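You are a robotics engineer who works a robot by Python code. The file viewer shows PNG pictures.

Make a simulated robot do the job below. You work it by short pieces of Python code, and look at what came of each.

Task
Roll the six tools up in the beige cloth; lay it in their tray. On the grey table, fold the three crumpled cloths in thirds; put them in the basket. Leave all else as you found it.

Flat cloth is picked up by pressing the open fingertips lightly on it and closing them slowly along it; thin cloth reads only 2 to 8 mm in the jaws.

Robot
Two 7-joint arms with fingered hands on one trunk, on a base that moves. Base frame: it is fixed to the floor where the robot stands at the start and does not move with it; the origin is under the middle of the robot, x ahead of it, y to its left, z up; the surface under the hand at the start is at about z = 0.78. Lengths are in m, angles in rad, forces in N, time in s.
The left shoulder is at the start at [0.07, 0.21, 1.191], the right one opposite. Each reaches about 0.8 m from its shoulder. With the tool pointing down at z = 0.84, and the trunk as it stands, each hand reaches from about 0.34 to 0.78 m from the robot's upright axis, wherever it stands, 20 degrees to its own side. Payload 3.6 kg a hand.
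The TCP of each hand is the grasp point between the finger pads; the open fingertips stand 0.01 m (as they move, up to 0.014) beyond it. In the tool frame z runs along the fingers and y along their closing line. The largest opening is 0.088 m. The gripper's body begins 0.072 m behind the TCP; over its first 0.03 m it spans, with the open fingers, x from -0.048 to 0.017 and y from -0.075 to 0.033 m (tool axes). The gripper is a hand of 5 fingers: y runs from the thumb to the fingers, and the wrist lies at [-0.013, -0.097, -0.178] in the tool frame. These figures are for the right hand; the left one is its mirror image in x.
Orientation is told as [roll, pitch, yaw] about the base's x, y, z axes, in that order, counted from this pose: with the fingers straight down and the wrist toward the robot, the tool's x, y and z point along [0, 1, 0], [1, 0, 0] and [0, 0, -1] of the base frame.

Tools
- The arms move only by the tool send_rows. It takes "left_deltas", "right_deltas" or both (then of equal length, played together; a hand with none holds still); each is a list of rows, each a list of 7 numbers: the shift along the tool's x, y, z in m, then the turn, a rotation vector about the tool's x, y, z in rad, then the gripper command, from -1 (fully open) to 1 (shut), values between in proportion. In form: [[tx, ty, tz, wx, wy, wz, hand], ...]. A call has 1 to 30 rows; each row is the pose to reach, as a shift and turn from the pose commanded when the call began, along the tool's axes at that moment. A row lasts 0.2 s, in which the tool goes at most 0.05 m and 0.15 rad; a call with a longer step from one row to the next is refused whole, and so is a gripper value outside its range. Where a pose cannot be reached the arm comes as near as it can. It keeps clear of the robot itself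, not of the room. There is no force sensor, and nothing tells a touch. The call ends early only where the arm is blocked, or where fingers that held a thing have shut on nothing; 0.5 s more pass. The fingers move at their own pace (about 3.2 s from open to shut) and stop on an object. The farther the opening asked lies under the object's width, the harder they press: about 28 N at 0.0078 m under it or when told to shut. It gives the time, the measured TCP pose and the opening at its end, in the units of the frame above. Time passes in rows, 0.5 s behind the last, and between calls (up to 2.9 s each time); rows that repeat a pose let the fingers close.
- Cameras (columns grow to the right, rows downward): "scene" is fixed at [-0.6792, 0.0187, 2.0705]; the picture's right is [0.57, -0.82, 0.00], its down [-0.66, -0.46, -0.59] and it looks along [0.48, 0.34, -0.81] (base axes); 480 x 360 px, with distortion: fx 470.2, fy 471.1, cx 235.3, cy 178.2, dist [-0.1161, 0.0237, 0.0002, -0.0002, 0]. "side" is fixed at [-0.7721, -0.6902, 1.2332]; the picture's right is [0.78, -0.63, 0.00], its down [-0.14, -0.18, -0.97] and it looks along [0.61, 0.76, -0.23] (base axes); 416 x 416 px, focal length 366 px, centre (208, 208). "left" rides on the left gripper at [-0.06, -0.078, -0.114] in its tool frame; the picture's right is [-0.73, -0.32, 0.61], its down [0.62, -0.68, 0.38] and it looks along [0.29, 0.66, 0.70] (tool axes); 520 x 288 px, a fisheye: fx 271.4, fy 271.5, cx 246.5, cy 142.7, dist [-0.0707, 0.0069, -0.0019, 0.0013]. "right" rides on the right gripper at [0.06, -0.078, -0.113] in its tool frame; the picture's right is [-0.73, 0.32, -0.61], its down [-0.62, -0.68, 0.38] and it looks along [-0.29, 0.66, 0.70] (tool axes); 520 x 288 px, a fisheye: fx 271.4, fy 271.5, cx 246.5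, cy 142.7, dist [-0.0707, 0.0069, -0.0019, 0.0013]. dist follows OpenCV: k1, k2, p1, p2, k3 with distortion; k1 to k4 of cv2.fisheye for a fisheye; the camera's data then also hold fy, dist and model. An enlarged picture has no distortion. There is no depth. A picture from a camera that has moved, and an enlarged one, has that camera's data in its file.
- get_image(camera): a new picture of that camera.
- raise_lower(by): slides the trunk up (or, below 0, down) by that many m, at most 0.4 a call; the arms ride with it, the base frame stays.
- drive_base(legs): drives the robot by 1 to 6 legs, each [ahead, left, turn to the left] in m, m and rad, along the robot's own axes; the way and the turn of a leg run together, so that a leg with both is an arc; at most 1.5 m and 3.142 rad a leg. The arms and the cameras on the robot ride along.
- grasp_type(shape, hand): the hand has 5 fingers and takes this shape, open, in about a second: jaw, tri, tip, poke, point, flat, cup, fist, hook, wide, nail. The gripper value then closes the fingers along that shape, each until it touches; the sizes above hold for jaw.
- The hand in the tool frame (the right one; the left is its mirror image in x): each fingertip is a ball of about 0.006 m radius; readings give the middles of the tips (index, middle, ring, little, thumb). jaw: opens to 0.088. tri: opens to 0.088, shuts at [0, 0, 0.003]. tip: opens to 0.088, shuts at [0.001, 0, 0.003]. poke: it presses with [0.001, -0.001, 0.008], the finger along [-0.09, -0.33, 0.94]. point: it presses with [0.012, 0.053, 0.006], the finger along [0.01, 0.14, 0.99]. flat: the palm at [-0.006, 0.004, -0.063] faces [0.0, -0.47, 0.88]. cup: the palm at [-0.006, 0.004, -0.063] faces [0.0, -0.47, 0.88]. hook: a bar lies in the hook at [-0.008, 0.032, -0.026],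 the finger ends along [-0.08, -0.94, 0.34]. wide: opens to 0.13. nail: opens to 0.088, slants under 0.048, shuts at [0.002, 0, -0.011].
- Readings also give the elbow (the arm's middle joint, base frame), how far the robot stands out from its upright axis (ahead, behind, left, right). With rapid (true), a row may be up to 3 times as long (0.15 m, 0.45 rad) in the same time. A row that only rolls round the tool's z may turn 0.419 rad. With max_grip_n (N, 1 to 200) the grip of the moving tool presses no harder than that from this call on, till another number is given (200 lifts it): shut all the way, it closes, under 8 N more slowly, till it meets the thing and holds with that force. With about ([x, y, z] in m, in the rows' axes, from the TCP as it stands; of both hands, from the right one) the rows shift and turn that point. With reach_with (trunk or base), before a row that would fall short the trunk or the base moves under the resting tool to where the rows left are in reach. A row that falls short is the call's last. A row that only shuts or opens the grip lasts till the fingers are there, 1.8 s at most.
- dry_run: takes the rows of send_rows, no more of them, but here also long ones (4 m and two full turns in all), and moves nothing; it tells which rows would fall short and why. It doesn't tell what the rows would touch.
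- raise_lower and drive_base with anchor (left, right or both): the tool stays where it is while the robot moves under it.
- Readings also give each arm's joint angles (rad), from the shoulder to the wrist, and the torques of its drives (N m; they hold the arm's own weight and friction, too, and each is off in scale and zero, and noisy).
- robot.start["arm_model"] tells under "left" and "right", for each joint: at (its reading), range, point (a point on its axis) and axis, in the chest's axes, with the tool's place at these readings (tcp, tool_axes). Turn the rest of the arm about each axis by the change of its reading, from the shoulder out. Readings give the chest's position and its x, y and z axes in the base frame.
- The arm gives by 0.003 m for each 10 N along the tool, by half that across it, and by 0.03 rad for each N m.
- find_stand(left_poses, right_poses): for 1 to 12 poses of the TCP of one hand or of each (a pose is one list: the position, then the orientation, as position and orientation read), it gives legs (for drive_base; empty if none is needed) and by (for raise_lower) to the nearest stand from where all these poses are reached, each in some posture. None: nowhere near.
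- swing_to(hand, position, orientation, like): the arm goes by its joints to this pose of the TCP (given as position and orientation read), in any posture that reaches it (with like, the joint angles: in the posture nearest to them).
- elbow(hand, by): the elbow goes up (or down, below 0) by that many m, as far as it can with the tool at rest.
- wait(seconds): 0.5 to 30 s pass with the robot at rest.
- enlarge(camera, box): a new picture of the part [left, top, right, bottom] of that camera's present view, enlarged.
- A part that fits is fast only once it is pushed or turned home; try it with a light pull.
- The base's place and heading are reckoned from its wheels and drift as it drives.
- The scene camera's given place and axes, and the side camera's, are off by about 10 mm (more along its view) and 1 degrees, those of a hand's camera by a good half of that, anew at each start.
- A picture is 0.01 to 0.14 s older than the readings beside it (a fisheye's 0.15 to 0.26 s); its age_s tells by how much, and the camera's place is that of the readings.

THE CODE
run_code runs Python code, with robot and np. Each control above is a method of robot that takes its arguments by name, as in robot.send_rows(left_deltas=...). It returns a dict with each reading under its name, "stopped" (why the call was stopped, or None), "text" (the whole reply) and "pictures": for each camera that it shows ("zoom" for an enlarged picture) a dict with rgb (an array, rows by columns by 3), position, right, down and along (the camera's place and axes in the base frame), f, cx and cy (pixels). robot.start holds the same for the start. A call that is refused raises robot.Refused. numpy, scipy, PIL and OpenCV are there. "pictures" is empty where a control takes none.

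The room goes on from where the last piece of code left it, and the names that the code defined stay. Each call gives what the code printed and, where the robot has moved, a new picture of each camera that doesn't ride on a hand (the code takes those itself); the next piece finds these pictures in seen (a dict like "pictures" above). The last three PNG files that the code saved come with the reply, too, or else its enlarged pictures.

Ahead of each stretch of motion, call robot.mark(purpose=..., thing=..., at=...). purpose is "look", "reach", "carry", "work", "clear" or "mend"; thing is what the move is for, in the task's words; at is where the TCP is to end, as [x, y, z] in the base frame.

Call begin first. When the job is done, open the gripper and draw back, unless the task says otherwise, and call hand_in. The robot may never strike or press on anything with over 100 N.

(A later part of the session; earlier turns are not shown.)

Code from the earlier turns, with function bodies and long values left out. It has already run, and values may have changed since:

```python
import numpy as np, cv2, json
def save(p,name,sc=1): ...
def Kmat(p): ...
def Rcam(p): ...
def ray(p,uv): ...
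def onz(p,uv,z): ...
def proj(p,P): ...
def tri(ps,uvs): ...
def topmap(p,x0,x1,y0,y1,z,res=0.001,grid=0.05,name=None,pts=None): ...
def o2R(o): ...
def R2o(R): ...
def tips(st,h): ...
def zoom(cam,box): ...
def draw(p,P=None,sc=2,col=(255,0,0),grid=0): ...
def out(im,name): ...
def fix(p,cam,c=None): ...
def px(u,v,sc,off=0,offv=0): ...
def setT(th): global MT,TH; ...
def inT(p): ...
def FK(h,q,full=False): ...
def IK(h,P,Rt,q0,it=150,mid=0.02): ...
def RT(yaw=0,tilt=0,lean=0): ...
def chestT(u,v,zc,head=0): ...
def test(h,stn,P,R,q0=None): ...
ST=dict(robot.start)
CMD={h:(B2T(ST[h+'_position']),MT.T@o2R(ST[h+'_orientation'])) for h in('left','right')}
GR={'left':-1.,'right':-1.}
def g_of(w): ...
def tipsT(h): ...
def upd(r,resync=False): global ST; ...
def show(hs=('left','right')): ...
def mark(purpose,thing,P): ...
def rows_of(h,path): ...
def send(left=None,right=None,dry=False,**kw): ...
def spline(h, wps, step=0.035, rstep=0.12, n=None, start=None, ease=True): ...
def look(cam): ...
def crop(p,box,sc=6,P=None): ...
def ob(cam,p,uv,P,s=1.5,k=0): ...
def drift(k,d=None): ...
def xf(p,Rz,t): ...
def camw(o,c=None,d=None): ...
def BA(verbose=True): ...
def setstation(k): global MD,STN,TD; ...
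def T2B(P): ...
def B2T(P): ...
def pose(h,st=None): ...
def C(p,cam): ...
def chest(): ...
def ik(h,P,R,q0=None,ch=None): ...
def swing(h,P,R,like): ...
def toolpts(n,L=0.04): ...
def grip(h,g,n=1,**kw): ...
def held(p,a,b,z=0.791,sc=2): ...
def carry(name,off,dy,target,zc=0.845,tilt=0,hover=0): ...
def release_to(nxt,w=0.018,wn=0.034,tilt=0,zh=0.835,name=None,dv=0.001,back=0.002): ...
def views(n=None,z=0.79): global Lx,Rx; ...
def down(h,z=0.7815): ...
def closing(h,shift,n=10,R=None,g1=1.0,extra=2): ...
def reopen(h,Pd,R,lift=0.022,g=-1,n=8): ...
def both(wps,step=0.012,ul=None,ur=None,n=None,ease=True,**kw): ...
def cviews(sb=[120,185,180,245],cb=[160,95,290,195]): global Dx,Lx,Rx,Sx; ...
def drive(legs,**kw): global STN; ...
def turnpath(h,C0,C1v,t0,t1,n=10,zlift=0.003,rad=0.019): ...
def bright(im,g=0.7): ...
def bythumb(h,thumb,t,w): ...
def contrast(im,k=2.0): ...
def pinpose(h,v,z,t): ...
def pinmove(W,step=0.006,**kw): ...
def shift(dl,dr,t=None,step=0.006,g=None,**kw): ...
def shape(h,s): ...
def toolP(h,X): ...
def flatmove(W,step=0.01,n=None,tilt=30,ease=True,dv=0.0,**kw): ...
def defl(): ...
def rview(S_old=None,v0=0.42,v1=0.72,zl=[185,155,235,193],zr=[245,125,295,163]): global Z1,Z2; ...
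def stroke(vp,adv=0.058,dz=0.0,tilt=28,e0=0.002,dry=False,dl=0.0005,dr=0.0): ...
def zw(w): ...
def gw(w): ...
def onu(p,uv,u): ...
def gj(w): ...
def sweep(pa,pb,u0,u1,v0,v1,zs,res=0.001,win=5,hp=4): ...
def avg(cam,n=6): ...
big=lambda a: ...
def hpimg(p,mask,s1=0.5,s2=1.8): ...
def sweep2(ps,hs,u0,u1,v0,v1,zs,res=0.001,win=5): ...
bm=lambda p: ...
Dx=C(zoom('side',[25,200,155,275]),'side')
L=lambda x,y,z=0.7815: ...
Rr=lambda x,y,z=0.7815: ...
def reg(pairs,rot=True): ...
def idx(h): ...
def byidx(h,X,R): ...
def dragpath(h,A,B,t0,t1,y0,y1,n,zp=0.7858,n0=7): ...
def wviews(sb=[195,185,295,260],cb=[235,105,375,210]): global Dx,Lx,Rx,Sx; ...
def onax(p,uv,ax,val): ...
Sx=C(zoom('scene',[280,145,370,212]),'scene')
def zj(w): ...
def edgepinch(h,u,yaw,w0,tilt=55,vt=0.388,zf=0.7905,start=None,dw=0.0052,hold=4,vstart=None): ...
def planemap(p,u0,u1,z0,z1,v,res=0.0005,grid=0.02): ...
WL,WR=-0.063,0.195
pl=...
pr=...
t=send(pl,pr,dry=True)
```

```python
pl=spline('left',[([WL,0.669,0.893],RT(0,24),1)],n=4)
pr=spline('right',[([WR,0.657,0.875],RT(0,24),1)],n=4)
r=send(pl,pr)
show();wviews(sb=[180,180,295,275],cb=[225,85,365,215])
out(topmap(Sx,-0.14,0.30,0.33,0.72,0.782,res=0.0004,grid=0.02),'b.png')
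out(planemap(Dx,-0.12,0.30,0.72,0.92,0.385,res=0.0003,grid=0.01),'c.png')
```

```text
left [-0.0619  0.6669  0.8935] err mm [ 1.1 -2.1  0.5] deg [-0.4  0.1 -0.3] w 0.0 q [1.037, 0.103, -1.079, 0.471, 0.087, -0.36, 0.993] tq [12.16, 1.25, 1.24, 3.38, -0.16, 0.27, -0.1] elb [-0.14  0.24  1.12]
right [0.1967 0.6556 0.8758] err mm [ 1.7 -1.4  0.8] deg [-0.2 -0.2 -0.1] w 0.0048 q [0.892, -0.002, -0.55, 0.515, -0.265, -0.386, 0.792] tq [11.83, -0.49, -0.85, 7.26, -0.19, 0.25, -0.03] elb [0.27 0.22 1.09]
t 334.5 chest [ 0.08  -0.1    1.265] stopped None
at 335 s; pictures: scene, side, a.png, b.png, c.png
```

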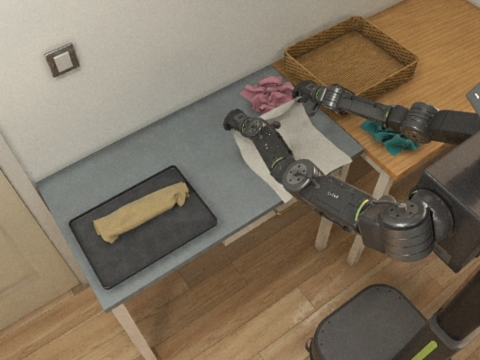

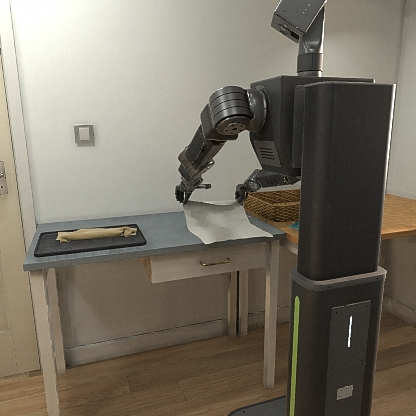

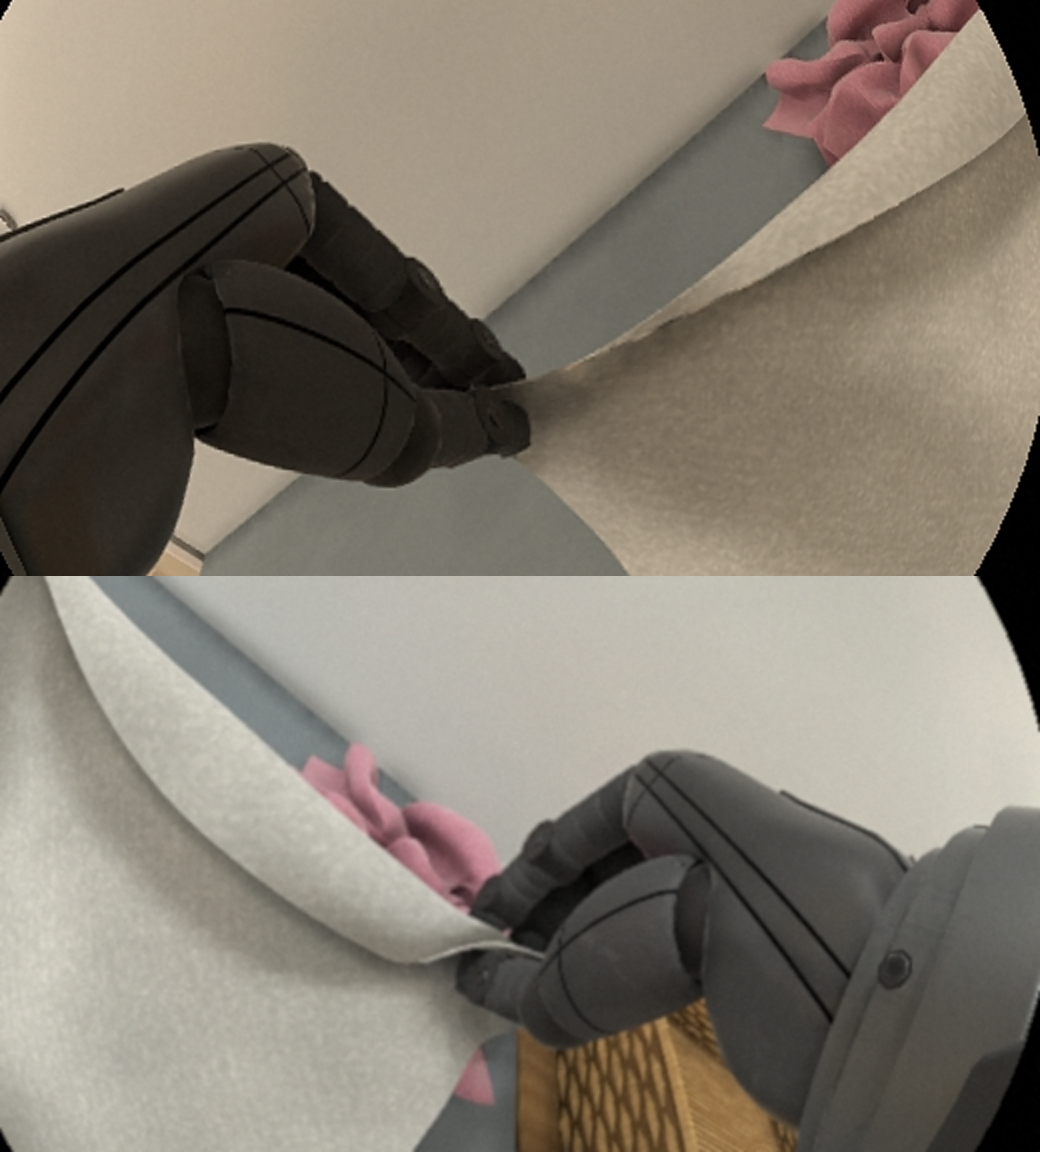

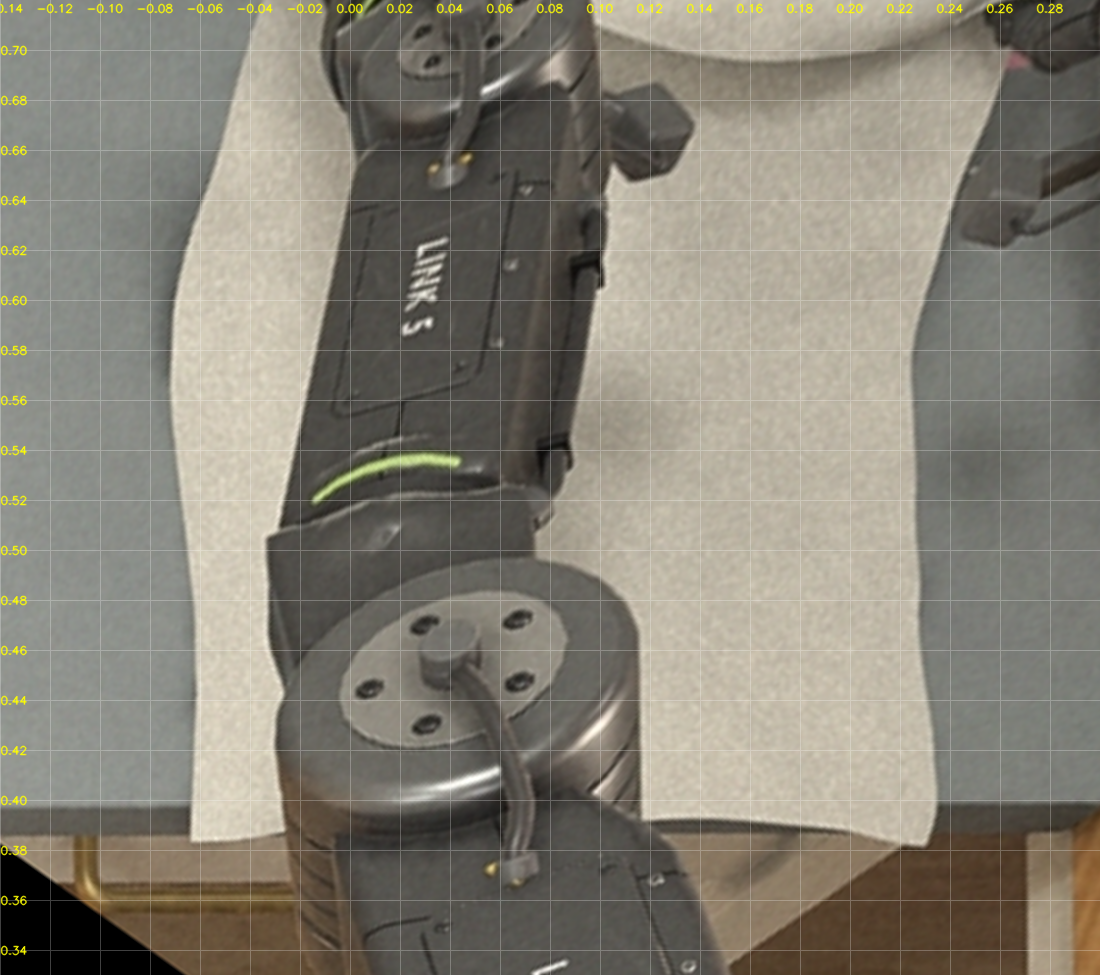

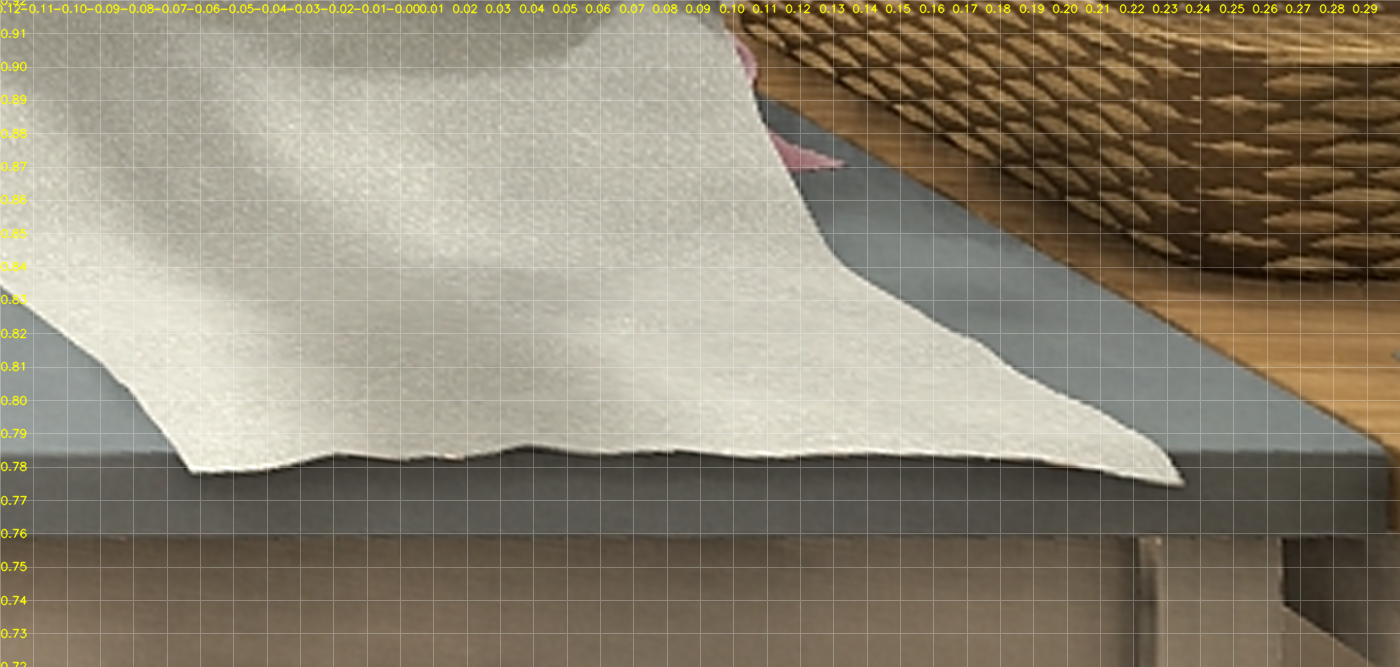

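```python
mark('work','white cloth',[-0.057,0.517,0.797])
pl=spline('left',[([-0.062,0.622,0.885],RT(0,30),1),([-0.059,0.568,0.852],RT(0,38),1),([-0.057,0.522,0.818],RT(0,44),1)],step=0.014)
pr=spline('right',[([0.196,0.622,0.864],RT(0,30),1),([0.197,0.580,0.840],RT(0,38),1),([0.198,0.545,0.816],RT(0,44),1)],n=len(pl))
r=send(pl,pr)
show();wviews(sb=[180,180,295,275],cb=[235,105,365,215])
```

```text
left [-0.0568  0.5198  0.8189] err mm [ 0.2 -2.2  0.9] deg [-0.3 -0.1 -0.2] w 0.0 q [0.426, 0.353, -0.935, 1.175, -1.189, -0.637, 1.937] tq [8.15, 1.57, 1.91, 4.07, -0.23, -0.05, -0.09] elb [-0.21  0.1   1.  ]
right [0.1987 0.5442 0.8173] err mm [ 0.7 -0.8  1.3] deg [-0.1  0.  -0.1] w 0.0048 q [0.337, 0.094, -0.483, 1.031, -1.581, -0.386, 1.906] tq [8.2, -1.03, -0.89, 7.33, -0.33, -0.33, 0.01] elb [0.3  0.09 0.98]
t 339.1 chest [ 0.08  -0.102  1.265] stopped None
at 339 s; pictures: scene, side, a.png, b.png, c.png
```

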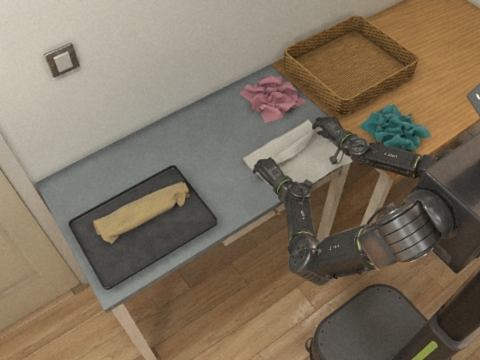

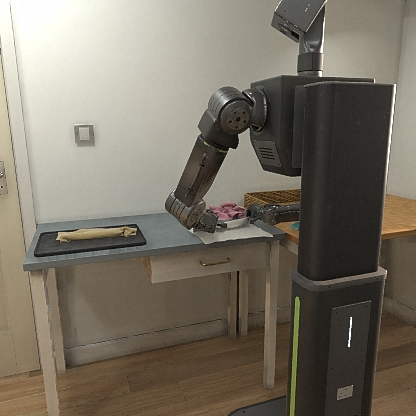

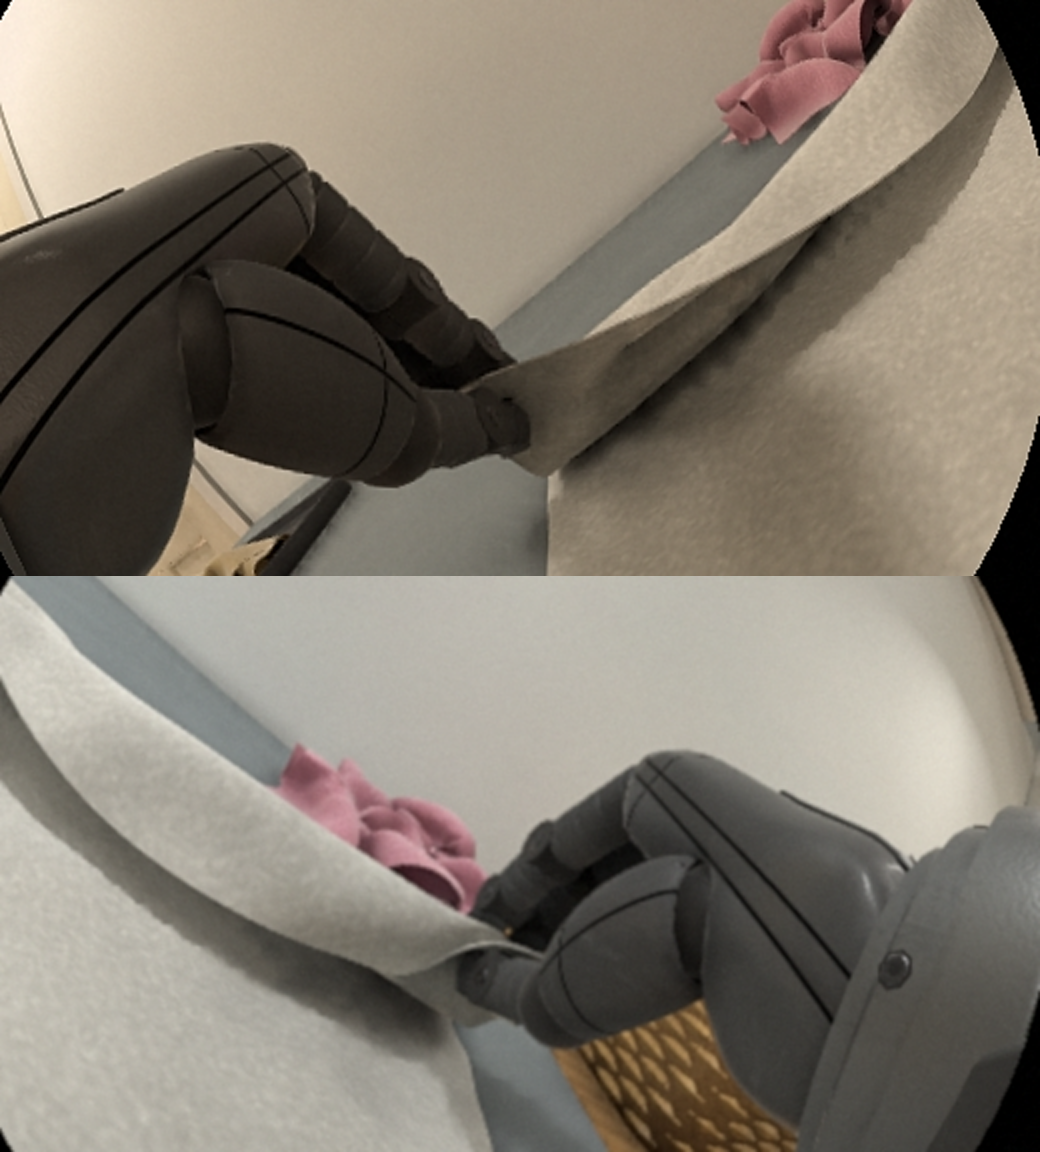

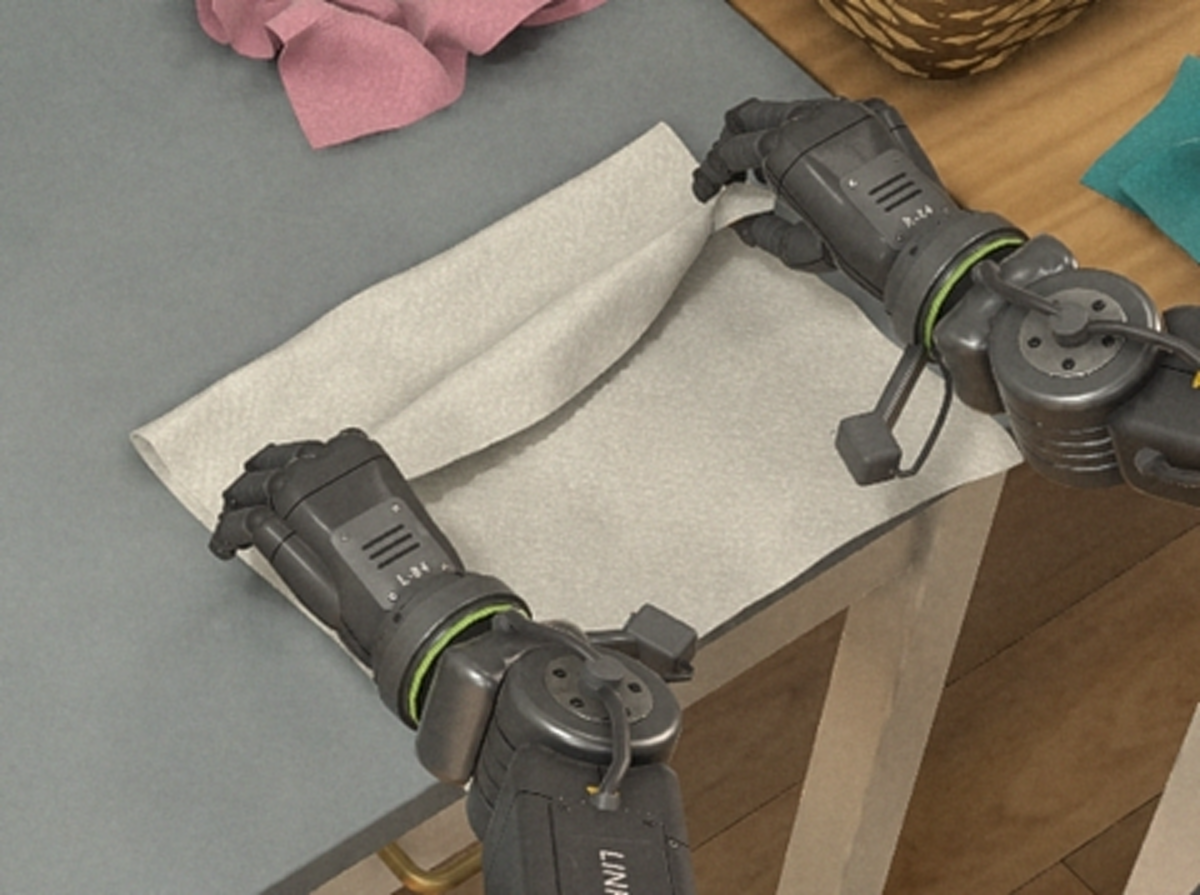

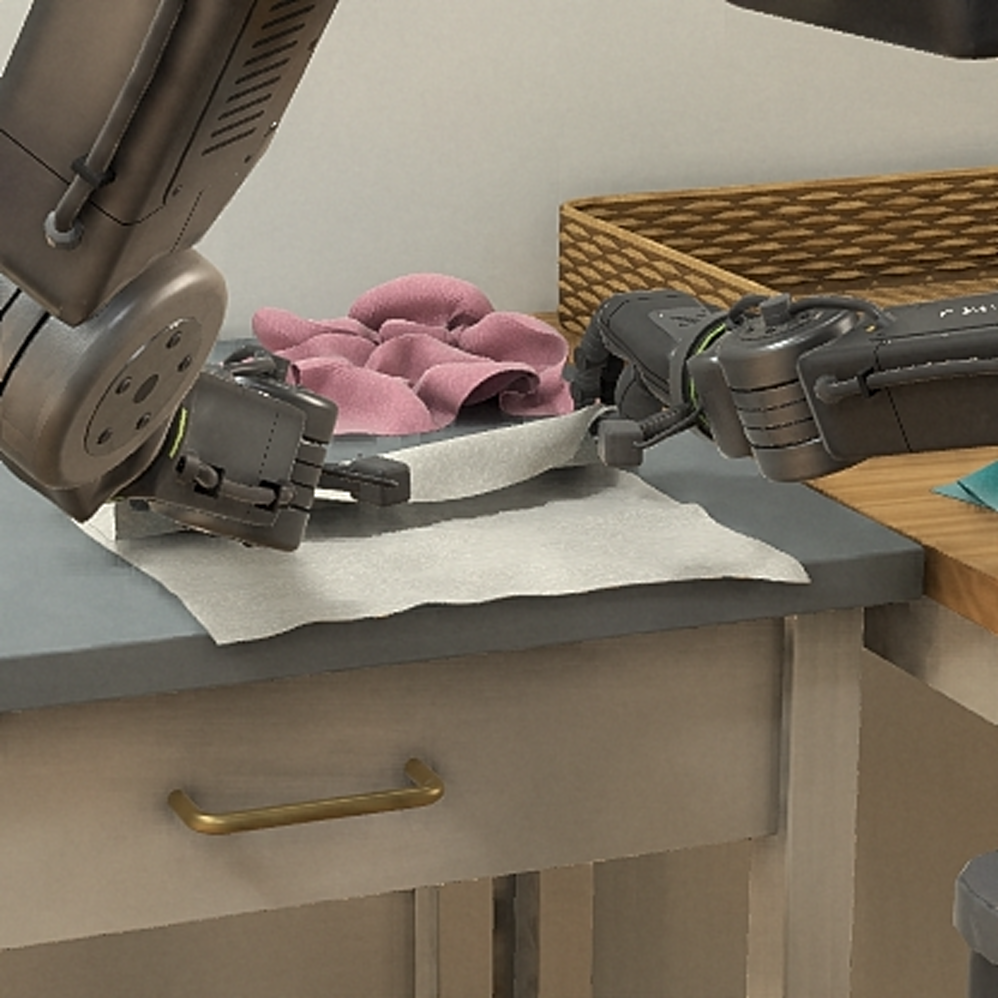

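```python
out(topmap(Sx,-0.14,0.30,0.33,0.68,0.782,res=0.0004,grid=0.02),'b.png')
```

```text
at 339 s; pictures: b.png
```

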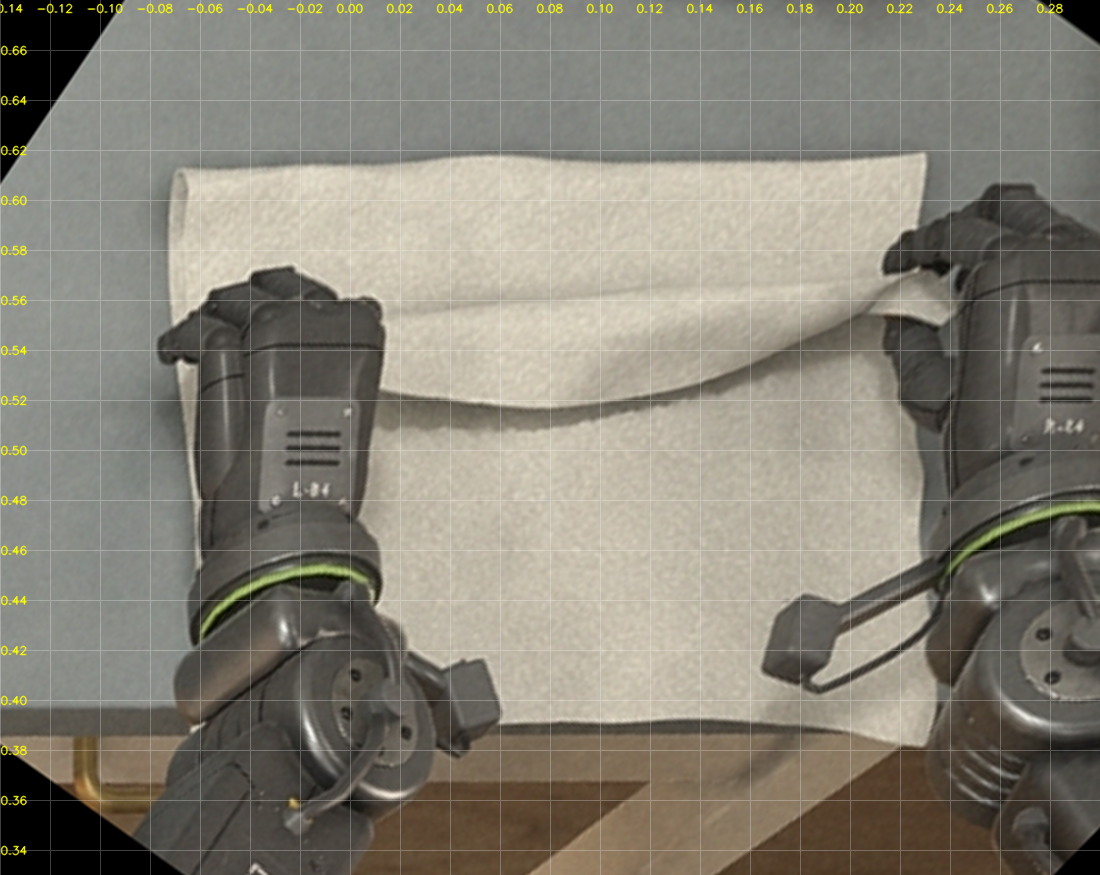

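```python
def laydown(h,P,tilt=42,zs=0.7835,w1=0.03,back=0.04,n0=5,yaw=0):
    R=RT(yaw,tilt);s,c=np.sin(np.radians(tilt)),np.cos(np.radians(tilt))
    zt=zs+0.0075                                  # thumb tip centre
    Pd=np.array([P[0],P[1],zt+0.0065*s+0.002*c])
    p=spline(h,[(Pd,R,1)],n=n0)
    for w in np.arange(0.006,w1+1e-6,0.006):
        wl=max(w-0.003,0);p.append((np.array([P[0],P[1]-0.1*w,zt+(wl/2+0.0065)*s+0.003*c]),R,gj(w)))
    return p+spline(h,[(p[-1][0]+[0,-back*0.6,0.003],R,gj(w1)),(p[-1][0]+[0,-back,0.012],R,gj(w1))],n=5,start=p[-1],ease=False)
pl=laydown('left',(-0.058,0.522));pr=laydown('right',(0.198,0.545))
r=send(pl,pr)
mark('clear','white cloth',pl[-1][0])
show();wviews(sb=[180,180,295,275],cb=[235,105,365,215])
out(topmap(Sx,-0.14,0.30,0.33,0.68,0.782,res=0.0004,grid=0.02),'b.png')
```

```text
left [-0.0578  0.4766  0.8197] err mm [ 0.2 -2.4  1.1] deg [-0.3 -0.2 -0.2] w 0.0303 q [0.314, 0.429, -0.918, 1.384, -1.079, -0.695, 1.792] tq [6.55, 2.9, 1.68, 4.65, -0.27, -0.08, -0.09] elb [-0.24  0.07  1.  ]
right [0.199  0.5007 0.8197] err mm [ 1.  -1.3  1.1] deg [-0.  -0.1 -0.2] w 0.0281 q [0.209, 0.18, -0.543, 1.278, -1.274, -0.459, 1.63] tq [5.99, 0.03, -0.49, 7.78, -0.4, -0.18, -0.02] elb [0.33 0.05 0.97]
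t 342.7 chest [ 0.08  -0.102  1.265] stopped None
at 343 s; pictures: scene, side, a.png, c.png, b.png
```

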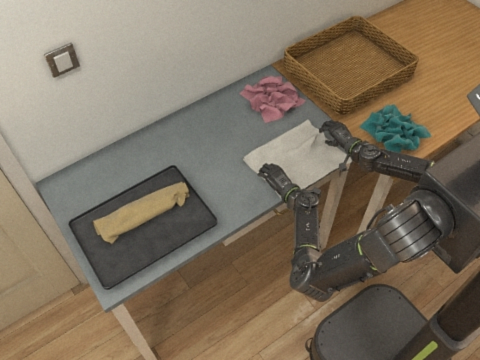

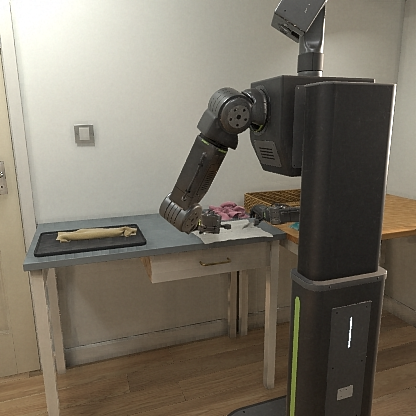

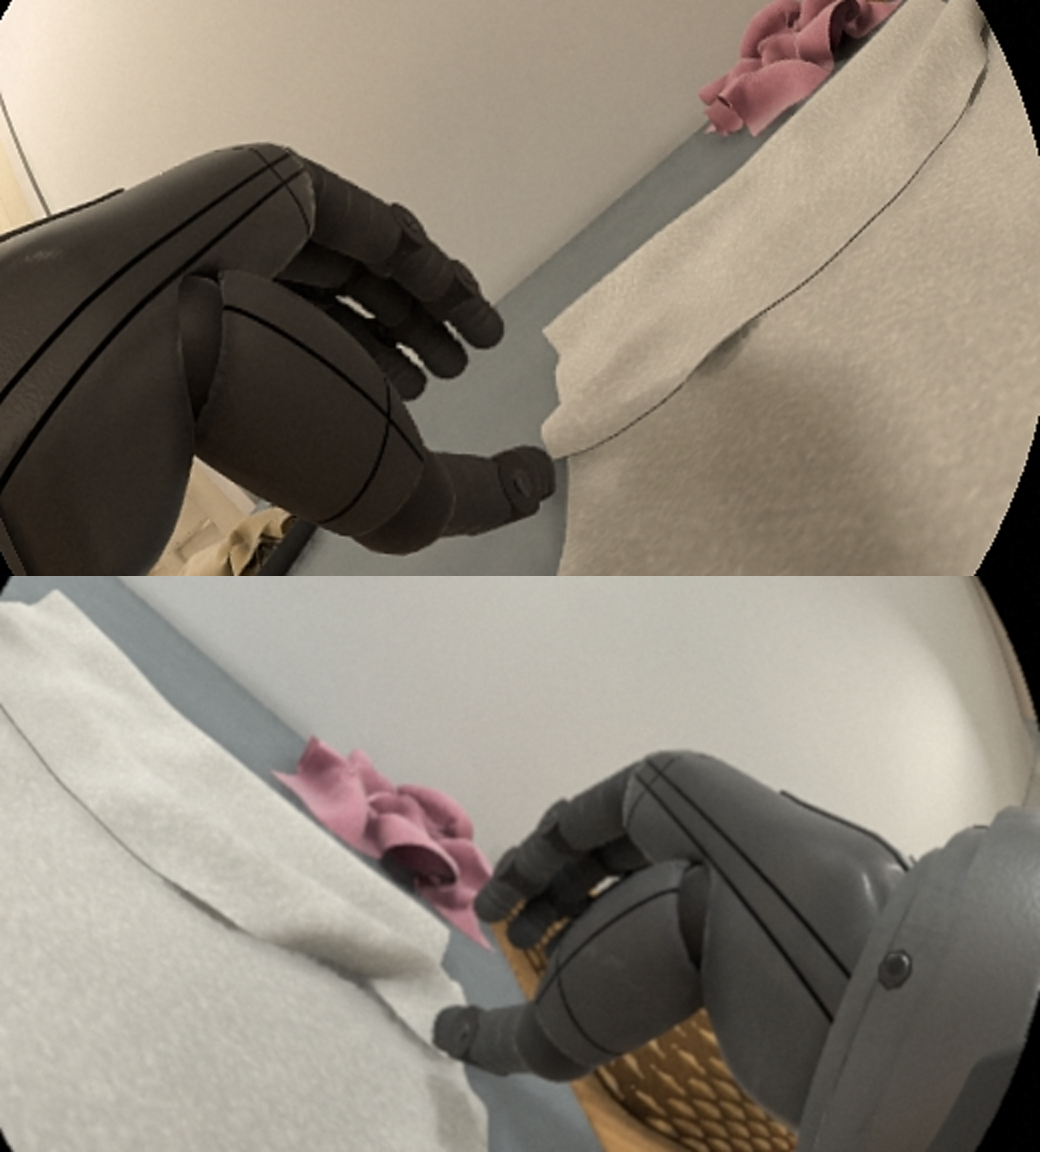

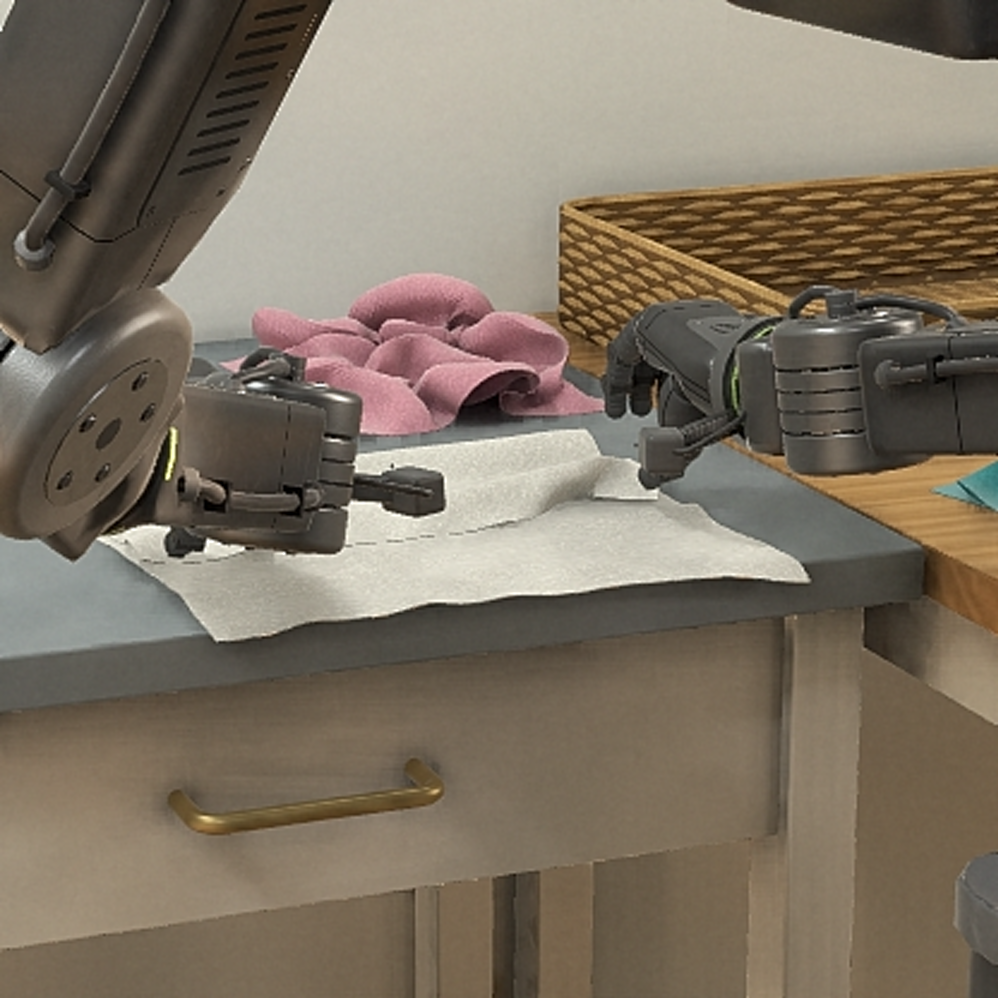

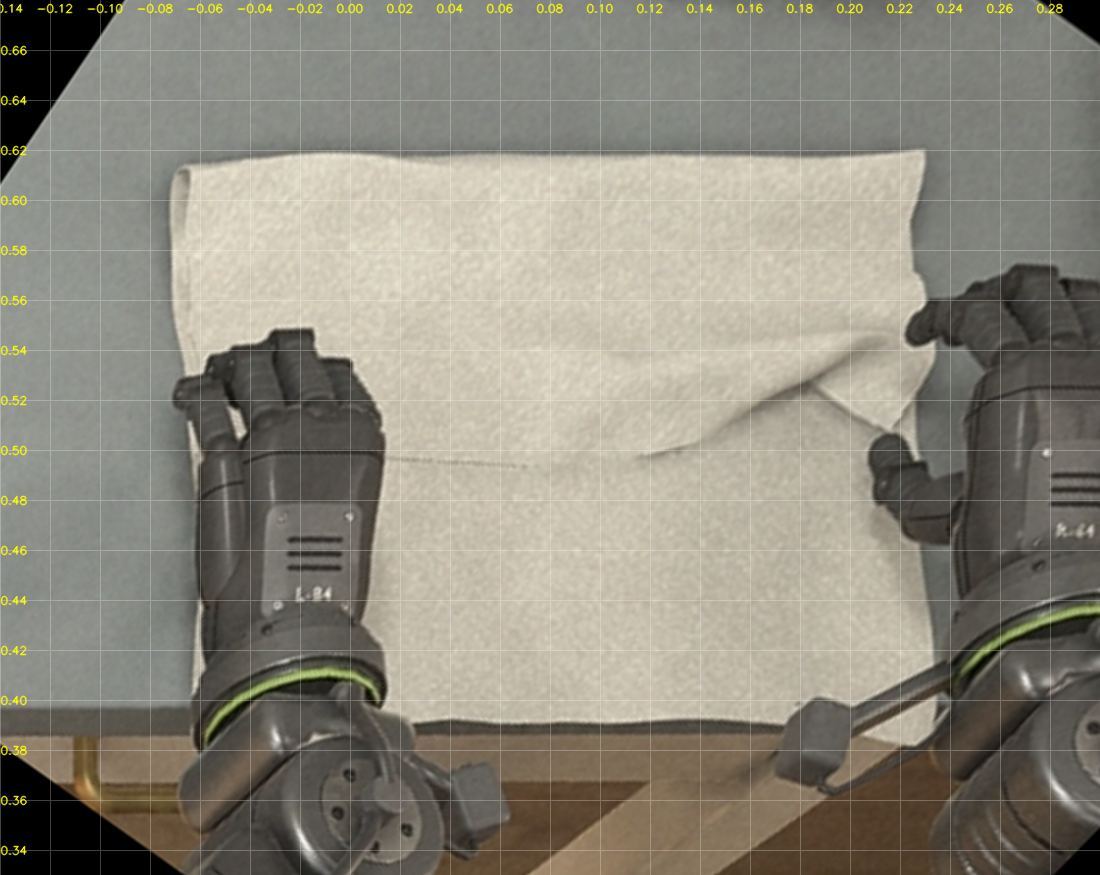

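```python
Zr=C(zoom('right',[90,120,270,288]),'right');Zs=C(zoom('scene',[292,115,342,153]),'scene');Zd=C(zoom('side',[228,212,268,247]),'side')
def ce(p,lo=110,hi=225):
    q=dict(p);q['rgb']=np.clip((p['rgb'].astype(float)-lo)/(hi-lo)*255,0,255);return q
out(draw(ce(Zr),None,2),'a.png');out(draw(ce(Zs),None,2),'b.png');out(draw(ce(Zd,90,235),None,2),'c.png')
```

```text
at 343 s; pictures: a.png, b.png, c.png
```

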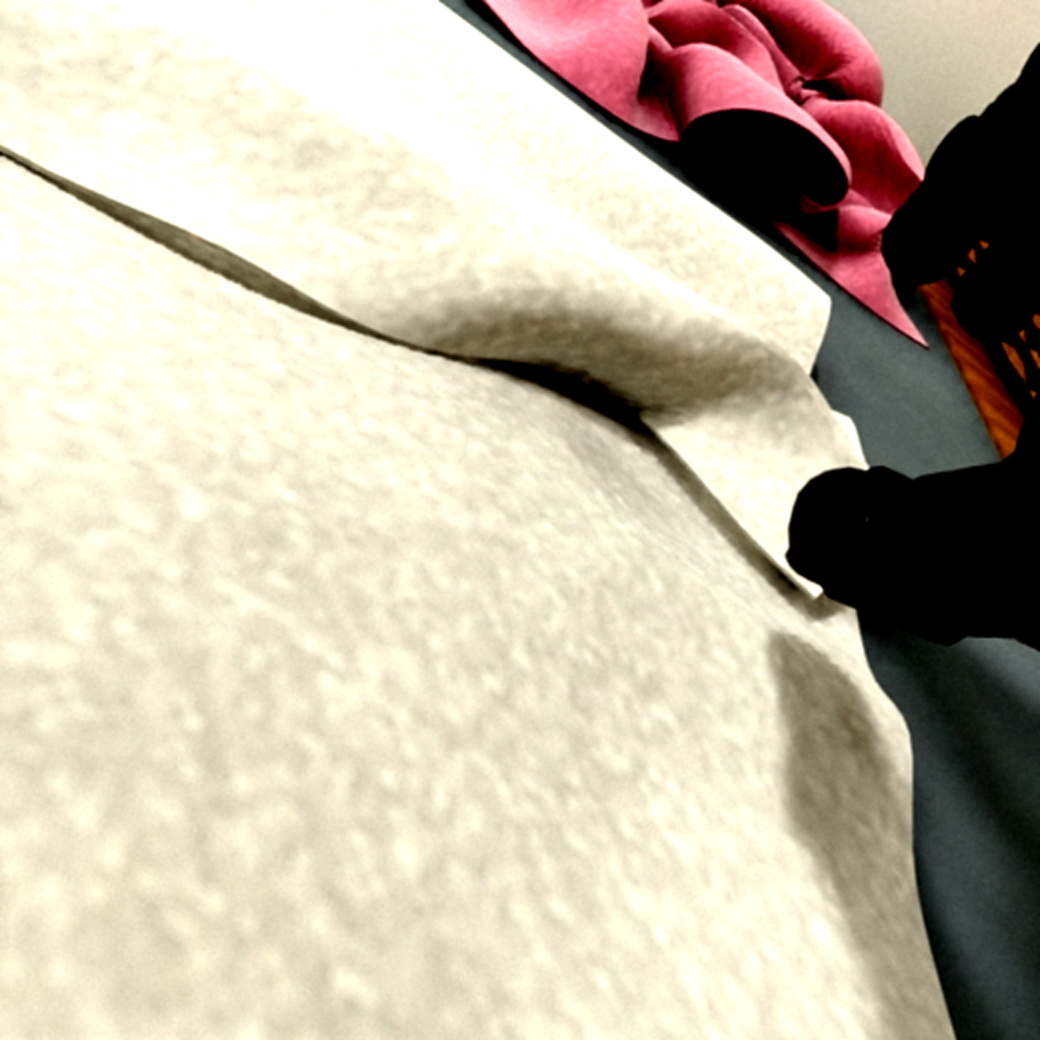

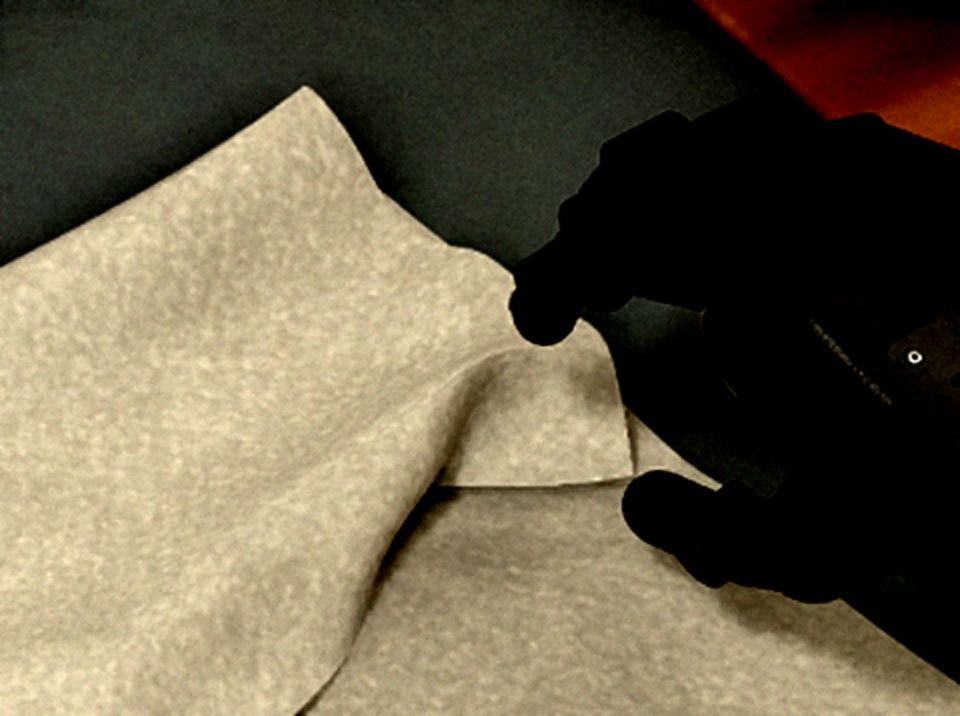

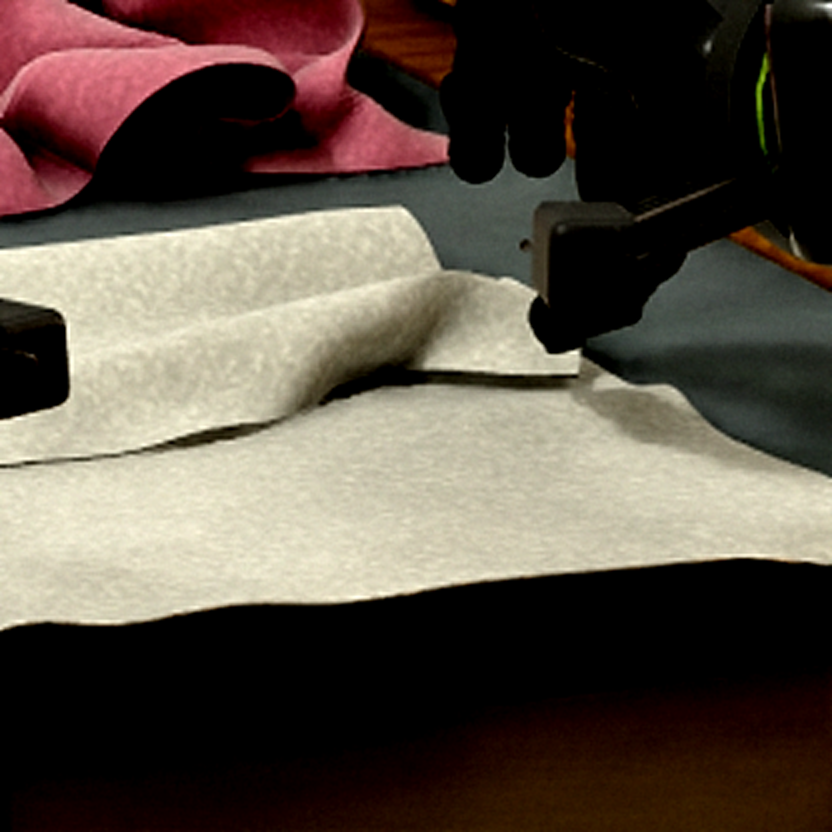

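```python
th=np.array(ST['right_fingertips'][4]);R=CMD['right'][1];g=GR['right'];print(th,tipsT('right')[4])
B=lambda X:(np.array(X)-R@th,R,g)
a=spline('right',[B([0.207,0.512,0.808]),B([0.208,0.523,0.800]),B([0.208,0.523,0.7888])],n=6)
b=spline('right',[B([0.221,0.506,0.7888])],n=6,start=a[-1])
c=spline('right',[B([0.221,0.504,0.800]),B([0.216,0.485,0.812])],n=4,start=b[-1],ease=False)
mark('work','white cloth',b[-1][0])
r=send(None,a+b+c)
show(['right']);wviews(sb=[180,180,295,275],cb=[235,105,365,215])
out(topmap(Sx,-0.14,0.30,0.33,0.68,0.782,res=0.0004,grid=0.02),'b.png')
```

```text
[ 0.0001 -0.0212  0.0029] [0.19886553 0.4868782  0.8033597 ]
right [0.2172 0.498  0.8296] err mm [ 1.1 -0.8  1.3] deg [-0.  -0.1 -0.2] w 0.0281 q [0.195, 0.244, -0.548, 1.349, -1.173, -0.464, 1.569] tq [6.04, 0.45, 0.03, 7.82, -0.3, -0.14, -0.04] elb [0.35 0.05 0.97]
t 346.4 chest [ 0.08  -0.103  1.265] stopped None
at 346 s; pictures: scene, side, a.png, c.png, b.png
```

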